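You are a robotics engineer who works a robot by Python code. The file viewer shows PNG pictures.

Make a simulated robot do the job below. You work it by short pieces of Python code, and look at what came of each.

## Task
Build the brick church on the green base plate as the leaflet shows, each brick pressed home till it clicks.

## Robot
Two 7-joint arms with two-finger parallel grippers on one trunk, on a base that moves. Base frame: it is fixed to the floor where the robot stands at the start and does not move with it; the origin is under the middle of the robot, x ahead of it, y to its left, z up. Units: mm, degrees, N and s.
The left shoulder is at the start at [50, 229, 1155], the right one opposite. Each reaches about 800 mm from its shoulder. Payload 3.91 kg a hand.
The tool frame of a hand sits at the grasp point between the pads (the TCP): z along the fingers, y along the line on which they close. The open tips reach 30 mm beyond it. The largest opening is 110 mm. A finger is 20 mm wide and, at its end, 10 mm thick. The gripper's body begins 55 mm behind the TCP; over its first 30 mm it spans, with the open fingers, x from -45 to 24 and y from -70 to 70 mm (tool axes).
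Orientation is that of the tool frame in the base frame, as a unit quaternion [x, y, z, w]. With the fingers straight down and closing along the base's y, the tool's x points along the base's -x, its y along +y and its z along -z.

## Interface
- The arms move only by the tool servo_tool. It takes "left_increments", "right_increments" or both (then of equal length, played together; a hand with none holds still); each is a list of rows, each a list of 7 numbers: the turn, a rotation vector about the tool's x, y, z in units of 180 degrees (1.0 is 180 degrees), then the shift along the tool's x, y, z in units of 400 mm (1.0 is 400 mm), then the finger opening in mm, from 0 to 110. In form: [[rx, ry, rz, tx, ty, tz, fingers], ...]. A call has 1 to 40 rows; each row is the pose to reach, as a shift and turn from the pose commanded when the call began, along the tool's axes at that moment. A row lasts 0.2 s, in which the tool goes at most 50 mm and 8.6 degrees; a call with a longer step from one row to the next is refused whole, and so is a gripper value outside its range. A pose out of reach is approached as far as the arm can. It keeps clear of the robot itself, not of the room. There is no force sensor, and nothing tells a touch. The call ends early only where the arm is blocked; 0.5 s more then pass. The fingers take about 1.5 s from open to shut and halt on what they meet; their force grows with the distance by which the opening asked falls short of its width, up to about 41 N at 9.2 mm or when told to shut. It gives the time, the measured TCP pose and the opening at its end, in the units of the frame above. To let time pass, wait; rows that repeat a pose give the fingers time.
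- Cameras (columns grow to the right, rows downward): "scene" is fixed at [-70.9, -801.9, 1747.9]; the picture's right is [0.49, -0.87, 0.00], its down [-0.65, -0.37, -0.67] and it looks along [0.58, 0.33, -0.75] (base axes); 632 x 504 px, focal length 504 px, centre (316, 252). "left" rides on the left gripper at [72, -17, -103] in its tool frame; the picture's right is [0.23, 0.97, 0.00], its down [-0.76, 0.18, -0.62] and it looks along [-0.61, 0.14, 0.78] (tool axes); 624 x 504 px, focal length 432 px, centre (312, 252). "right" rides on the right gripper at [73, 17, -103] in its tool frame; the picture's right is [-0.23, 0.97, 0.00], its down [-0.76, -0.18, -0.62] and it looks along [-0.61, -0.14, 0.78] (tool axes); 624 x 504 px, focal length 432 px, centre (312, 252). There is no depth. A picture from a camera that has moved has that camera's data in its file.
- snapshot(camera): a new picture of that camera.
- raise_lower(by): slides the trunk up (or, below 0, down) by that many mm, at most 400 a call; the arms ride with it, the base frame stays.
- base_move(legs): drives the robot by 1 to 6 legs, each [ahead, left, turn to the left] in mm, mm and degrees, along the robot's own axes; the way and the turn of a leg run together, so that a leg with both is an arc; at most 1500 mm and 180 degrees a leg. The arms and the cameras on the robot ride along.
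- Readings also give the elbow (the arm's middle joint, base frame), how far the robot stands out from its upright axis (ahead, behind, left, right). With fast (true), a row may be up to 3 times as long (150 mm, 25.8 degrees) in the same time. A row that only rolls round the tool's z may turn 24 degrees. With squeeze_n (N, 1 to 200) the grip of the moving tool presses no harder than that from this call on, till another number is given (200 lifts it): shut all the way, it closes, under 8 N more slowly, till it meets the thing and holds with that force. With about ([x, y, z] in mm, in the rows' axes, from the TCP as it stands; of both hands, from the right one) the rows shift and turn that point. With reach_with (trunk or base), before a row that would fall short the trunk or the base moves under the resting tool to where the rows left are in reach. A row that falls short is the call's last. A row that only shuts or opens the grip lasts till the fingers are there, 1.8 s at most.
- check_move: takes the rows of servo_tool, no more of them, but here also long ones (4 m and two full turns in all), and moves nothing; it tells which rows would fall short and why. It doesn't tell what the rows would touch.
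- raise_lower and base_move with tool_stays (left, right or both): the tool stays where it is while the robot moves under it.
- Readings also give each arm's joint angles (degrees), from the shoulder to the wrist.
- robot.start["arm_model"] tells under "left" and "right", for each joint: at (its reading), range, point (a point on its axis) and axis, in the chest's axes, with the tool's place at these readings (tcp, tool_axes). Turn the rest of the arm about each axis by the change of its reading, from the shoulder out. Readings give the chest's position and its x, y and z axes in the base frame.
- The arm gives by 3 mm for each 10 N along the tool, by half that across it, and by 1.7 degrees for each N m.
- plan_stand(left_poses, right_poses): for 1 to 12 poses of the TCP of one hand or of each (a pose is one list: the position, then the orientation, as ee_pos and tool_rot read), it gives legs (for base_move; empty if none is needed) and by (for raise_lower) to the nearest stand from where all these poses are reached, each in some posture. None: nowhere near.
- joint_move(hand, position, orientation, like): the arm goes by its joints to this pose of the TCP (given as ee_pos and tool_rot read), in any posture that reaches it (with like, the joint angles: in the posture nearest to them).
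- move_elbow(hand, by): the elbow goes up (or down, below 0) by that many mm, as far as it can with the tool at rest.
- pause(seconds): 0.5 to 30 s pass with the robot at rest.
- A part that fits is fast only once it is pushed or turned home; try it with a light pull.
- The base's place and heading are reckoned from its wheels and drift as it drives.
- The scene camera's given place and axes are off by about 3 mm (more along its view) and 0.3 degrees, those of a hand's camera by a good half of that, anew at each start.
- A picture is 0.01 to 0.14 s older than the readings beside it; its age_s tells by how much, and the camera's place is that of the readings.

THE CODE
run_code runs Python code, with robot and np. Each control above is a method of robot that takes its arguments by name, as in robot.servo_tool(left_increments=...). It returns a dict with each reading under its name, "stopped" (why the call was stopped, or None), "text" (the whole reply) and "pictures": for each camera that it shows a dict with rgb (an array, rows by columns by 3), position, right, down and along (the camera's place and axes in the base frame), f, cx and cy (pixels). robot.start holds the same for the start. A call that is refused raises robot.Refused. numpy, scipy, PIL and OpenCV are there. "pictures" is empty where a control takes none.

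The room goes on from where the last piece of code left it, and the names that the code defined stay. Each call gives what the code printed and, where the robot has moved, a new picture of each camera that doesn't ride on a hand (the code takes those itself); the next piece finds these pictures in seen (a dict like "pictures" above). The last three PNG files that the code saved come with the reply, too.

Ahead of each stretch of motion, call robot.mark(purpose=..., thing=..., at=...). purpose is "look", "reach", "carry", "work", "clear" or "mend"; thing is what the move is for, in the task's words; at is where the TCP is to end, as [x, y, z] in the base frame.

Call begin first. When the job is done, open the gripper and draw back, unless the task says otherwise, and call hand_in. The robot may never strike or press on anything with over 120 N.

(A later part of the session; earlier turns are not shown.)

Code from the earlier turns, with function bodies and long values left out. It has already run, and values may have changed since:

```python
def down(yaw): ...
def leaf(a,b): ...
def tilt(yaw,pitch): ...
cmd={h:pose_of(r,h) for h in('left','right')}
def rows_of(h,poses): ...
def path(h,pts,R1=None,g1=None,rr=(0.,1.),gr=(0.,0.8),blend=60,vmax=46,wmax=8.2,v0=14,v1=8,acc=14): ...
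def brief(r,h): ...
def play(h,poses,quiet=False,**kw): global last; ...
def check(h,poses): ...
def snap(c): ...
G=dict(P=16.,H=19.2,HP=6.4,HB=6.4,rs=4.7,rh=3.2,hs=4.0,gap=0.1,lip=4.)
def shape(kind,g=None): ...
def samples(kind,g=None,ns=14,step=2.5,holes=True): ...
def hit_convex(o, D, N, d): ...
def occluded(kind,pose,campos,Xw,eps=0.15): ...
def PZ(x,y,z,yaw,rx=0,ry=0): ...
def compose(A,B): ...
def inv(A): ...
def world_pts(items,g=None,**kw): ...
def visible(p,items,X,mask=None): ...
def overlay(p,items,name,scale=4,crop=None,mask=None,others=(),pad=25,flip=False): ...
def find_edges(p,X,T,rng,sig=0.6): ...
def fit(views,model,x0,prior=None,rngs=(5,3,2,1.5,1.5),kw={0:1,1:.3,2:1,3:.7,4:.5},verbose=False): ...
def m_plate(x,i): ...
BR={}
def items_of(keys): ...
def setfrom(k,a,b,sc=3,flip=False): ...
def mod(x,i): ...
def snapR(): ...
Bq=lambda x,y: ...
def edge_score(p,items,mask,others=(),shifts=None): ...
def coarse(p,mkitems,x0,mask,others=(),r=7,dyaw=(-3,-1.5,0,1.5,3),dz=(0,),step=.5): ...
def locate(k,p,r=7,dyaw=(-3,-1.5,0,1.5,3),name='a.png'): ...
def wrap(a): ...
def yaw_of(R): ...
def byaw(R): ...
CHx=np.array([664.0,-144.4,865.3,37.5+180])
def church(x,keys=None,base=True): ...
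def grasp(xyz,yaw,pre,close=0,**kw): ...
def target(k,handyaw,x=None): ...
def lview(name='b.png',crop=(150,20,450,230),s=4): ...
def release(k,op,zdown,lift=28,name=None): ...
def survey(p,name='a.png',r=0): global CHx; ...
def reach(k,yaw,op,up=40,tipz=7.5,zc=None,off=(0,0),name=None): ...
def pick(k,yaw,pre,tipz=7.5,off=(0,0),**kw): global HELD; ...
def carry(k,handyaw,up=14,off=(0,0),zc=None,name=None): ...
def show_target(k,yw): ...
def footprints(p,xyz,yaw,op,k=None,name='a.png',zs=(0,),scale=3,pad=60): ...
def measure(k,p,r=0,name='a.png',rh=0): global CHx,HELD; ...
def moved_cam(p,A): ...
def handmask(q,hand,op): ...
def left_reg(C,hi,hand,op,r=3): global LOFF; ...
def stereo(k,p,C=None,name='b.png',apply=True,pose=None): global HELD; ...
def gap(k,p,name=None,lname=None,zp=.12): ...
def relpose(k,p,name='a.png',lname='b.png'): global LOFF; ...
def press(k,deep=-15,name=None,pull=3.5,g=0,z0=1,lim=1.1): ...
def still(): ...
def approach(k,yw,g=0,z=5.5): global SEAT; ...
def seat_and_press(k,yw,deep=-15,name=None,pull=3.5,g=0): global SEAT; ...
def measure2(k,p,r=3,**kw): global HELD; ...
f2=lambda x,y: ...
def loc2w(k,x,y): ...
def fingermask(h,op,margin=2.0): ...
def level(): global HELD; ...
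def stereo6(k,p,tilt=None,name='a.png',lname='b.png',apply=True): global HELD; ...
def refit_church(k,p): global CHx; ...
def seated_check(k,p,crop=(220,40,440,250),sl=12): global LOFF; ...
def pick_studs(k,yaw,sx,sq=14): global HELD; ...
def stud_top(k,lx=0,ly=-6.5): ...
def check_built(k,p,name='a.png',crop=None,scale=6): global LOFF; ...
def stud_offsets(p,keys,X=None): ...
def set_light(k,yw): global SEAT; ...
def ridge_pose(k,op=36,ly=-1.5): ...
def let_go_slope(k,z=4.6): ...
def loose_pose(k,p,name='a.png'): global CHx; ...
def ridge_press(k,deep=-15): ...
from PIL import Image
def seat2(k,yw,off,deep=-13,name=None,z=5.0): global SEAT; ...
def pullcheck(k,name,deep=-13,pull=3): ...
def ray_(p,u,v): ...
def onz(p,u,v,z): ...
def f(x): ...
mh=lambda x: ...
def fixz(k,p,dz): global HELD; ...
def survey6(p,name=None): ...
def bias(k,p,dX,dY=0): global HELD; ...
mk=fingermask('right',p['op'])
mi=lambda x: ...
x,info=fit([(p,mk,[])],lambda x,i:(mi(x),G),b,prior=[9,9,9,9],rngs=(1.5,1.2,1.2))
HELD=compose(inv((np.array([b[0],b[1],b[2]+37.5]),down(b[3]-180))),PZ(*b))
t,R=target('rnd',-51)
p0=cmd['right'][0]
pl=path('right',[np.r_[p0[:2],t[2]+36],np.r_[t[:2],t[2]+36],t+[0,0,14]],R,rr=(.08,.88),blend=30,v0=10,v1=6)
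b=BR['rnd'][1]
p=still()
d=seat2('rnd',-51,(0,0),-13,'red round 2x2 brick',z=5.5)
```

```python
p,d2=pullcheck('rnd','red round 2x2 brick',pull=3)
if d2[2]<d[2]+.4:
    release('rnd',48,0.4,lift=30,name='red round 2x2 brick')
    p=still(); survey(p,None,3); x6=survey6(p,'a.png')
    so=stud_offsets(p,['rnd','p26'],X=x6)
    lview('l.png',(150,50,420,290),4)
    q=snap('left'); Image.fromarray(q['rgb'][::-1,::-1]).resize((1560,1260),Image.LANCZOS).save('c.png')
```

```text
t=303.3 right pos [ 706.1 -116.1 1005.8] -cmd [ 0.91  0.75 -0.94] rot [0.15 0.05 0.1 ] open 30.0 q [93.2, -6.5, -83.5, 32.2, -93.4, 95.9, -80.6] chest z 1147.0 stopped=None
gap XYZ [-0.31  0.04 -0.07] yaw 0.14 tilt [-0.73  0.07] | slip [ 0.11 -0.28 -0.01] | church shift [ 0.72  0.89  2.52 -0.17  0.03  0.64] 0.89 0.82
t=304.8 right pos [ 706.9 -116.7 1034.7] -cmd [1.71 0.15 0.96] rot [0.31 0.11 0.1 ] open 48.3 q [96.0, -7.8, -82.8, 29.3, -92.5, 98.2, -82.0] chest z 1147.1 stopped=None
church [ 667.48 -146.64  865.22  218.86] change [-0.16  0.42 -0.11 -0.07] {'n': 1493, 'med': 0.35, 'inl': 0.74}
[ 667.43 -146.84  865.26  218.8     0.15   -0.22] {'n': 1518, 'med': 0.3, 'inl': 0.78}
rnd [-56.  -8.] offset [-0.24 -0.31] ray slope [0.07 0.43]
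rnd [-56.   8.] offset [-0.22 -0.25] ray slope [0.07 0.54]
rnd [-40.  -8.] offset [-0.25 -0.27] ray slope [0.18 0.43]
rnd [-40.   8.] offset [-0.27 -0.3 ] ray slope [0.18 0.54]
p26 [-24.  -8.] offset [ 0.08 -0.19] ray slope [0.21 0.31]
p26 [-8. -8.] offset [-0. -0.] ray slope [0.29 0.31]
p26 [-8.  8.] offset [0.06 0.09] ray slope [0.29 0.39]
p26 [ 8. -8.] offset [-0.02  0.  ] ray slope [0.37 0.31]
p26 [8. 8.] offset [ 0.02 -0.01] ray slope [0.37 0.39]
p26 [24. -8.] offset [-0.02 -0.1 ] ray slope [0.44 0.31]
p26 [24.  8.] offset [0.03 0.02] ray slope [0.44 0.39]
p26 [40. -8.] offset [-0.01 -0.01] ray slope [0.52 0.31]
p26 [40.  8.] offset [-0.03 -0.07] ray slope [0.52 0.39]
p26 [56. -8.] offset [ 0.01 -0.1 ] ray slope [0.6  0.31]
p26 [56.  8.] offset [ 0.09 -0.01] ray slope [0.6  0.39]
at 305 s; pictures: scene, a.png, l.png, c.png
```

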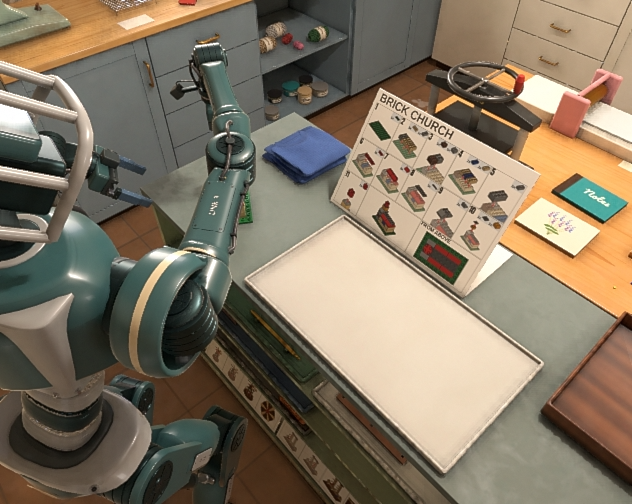

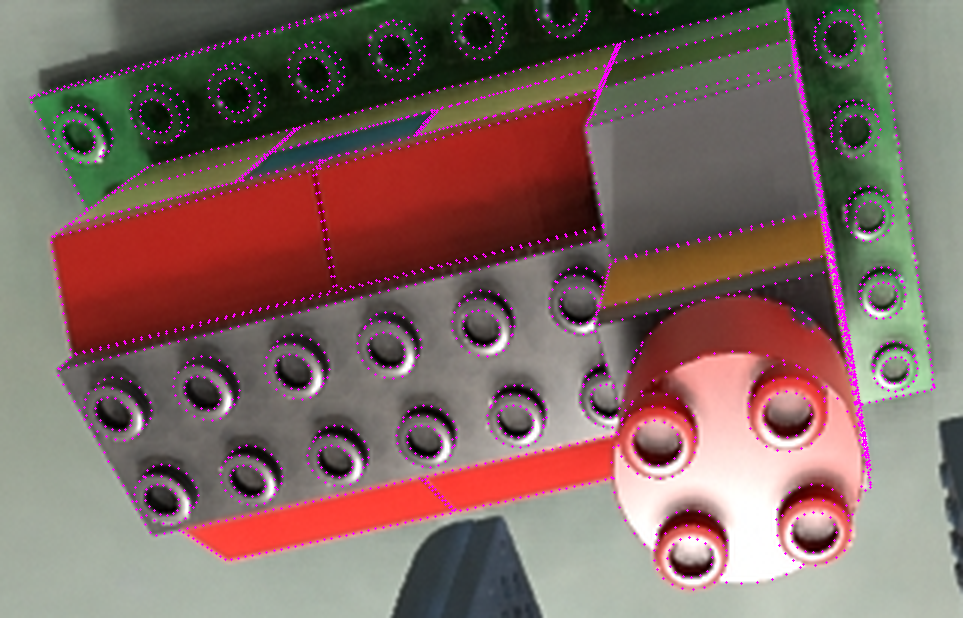

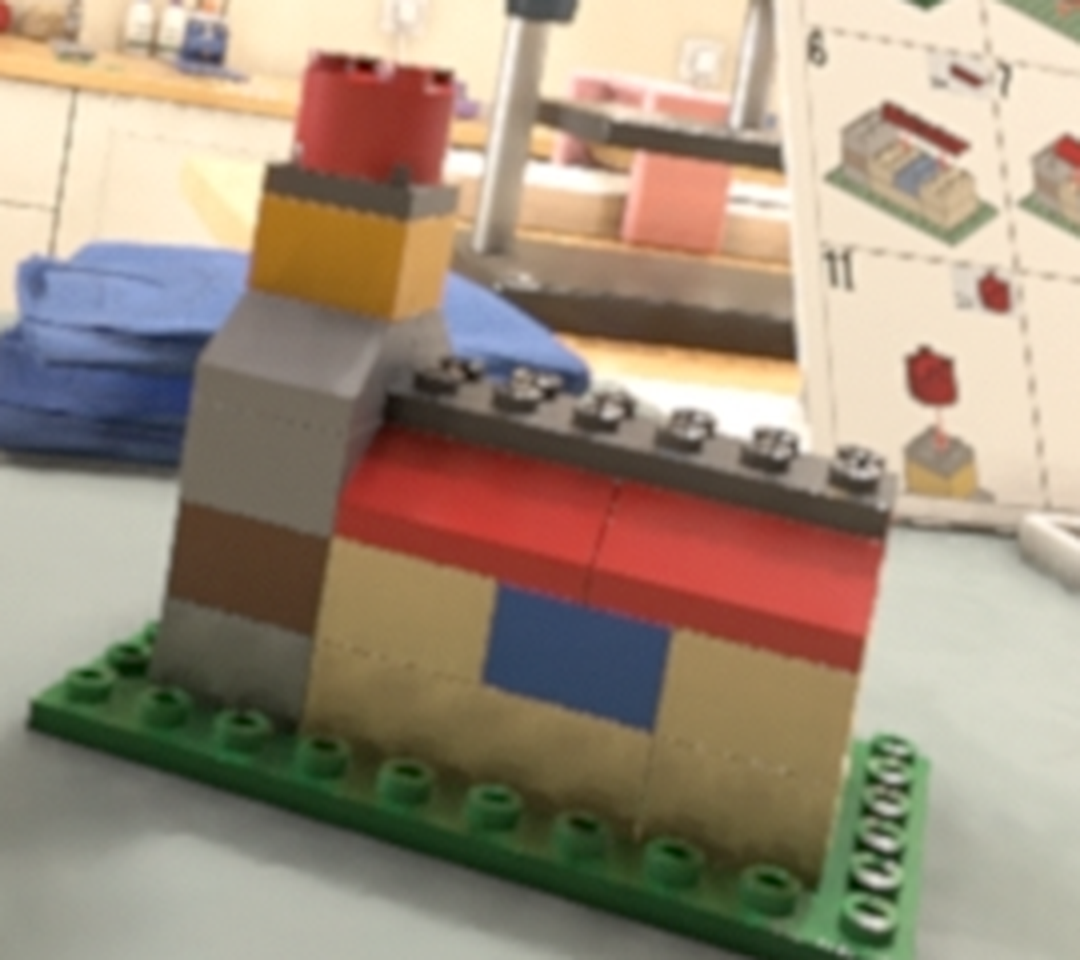

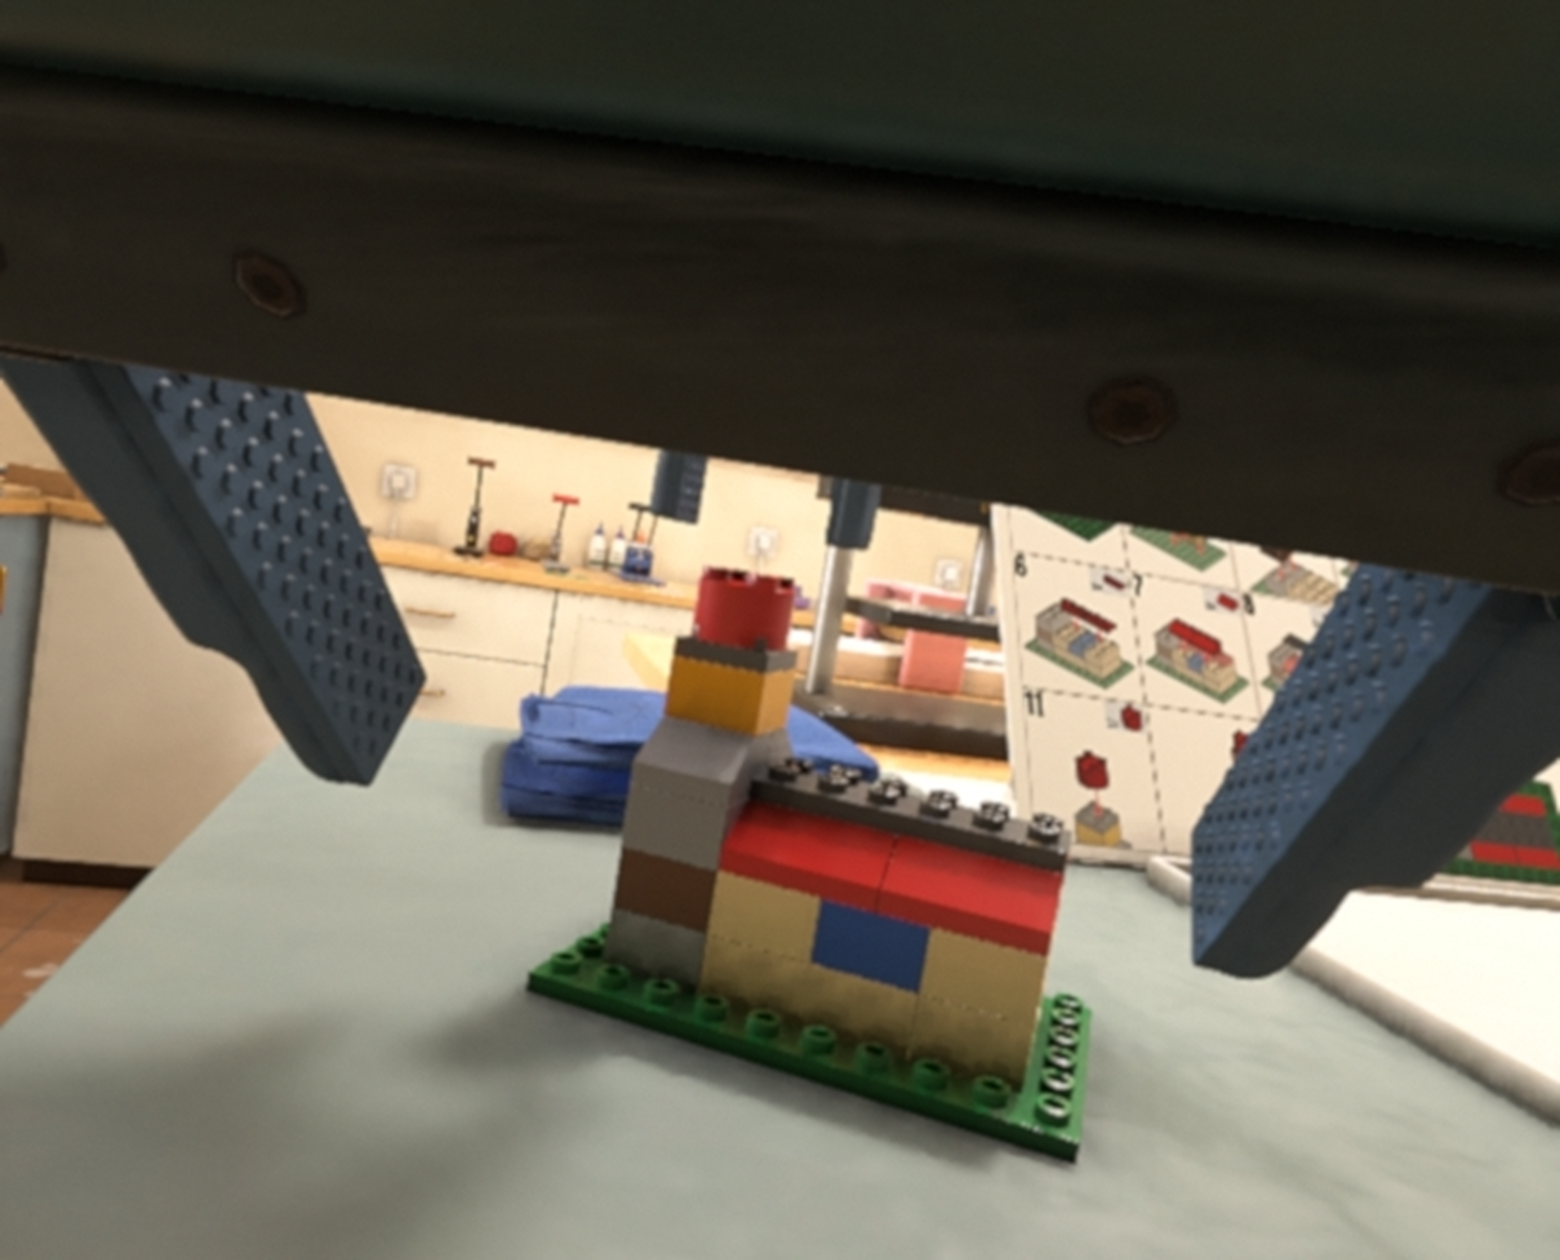

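```python
p0=cmd['right'][0];end=np.array([520,-400,1075.])
pl=path('right',[p0+[-6,-8,22],end],down(-70),100,rr=(.1,.95),blend=20,v0=12,v1=8)
c=check('right',pl);print(c)
if 'every row' in c:
    robot.mark(purpose='clear',thing='brick church',at=[float(v) for v in end])
    r=play('right',pl)
    s=snap('scene');Image.fromarray(s['rgb'][125:245,180:290]).resize((880,960),Image.LANCZOS).save('a.png')
    Image.fromarray(s['rgb'][80:300,320:550]).resize((1380,1320),Image.LANCZOS).save('b.png')
    lview('l.png',(150,50,420,290),4)
```

```text
every row is in reach
t=307.6 right pos [ 520.3 -399.8 1075. ] -cmd [0.3 0.2 0. ] rot [-0.07 -0.09 -0.3 ] open 101.7 q [98.4, 61.2, -76.1, 119.6, -75.7, 106.3, -39.3] chest z 1147.3 stopped=None
at 308 s; pictures: scene, a.png, b.png, l.png
```

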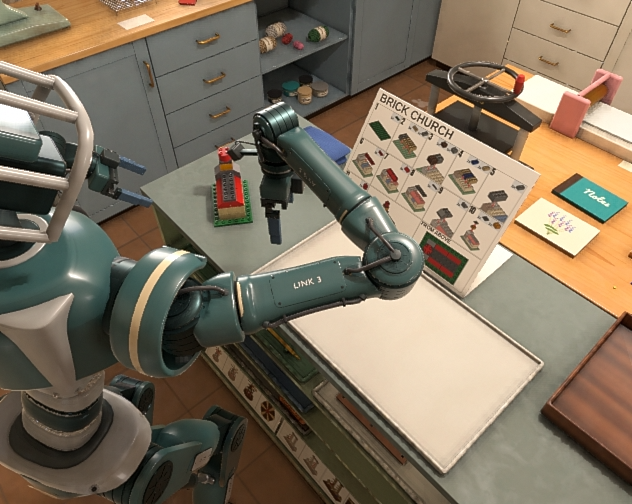

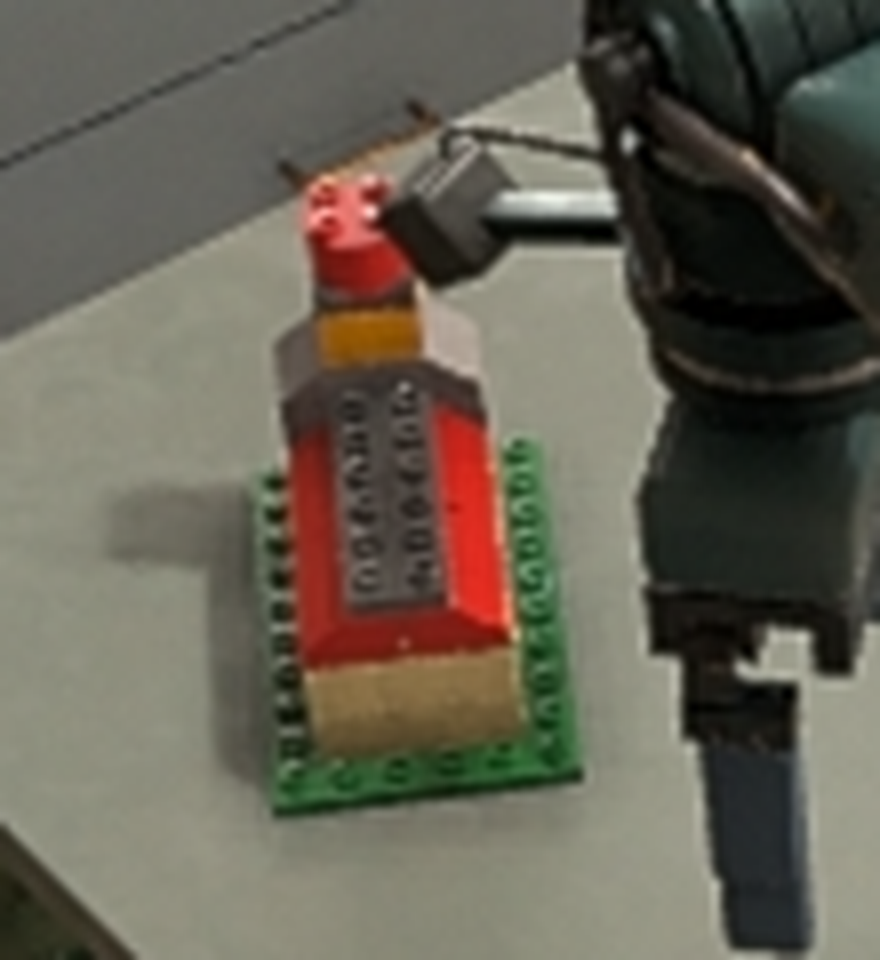

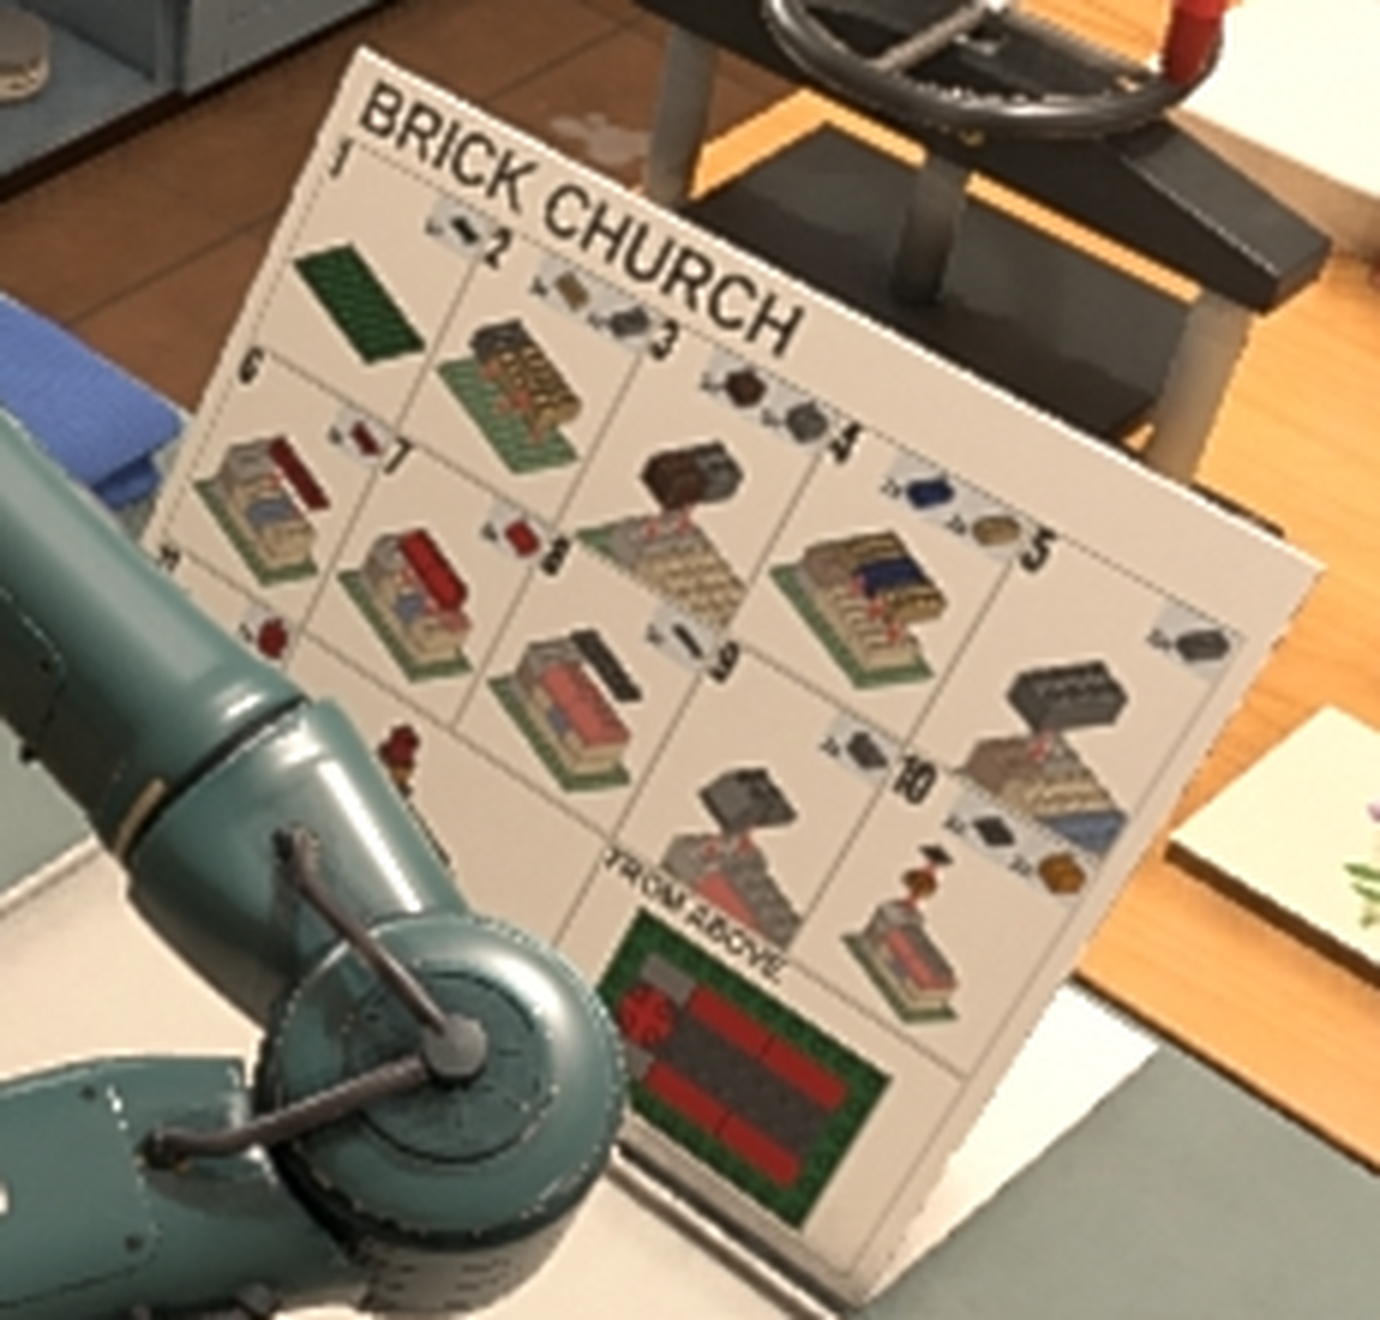

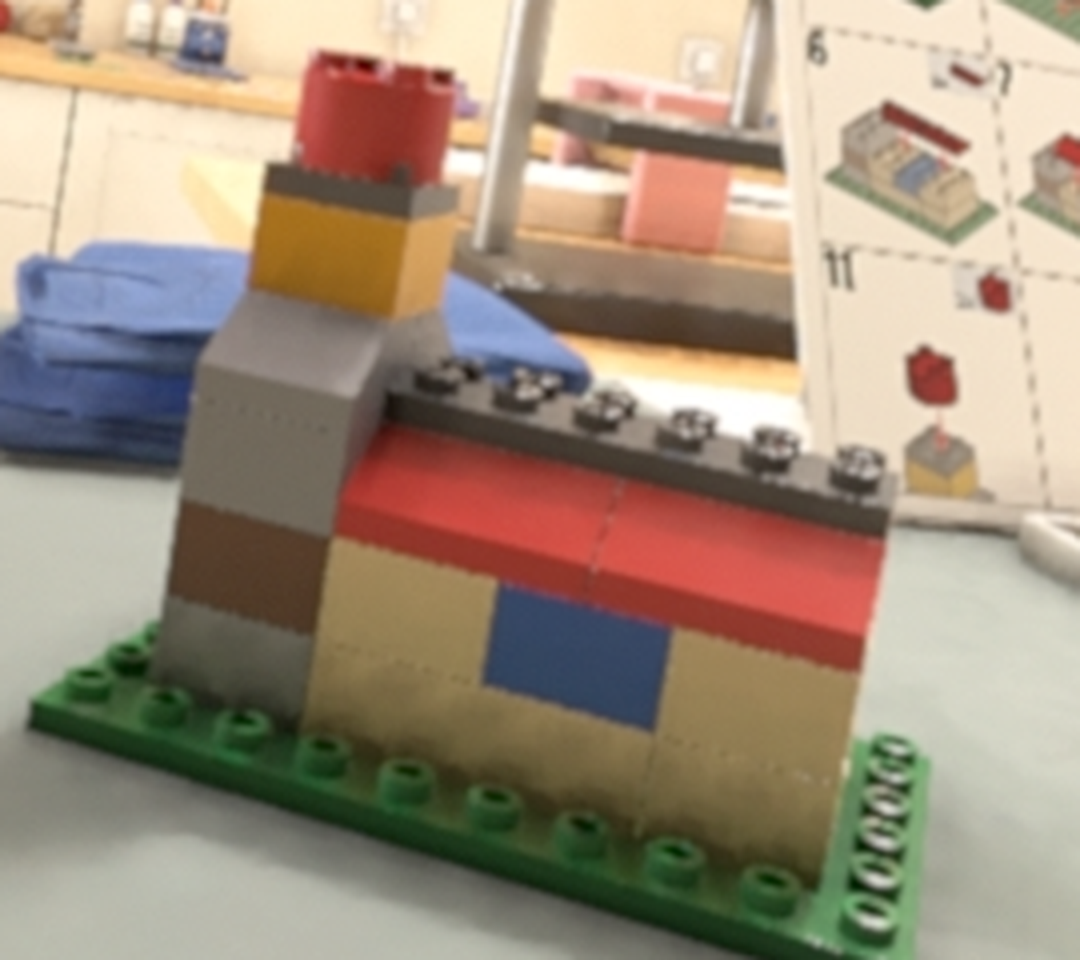

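Request:
hand_in()

```text
Handed in.
```

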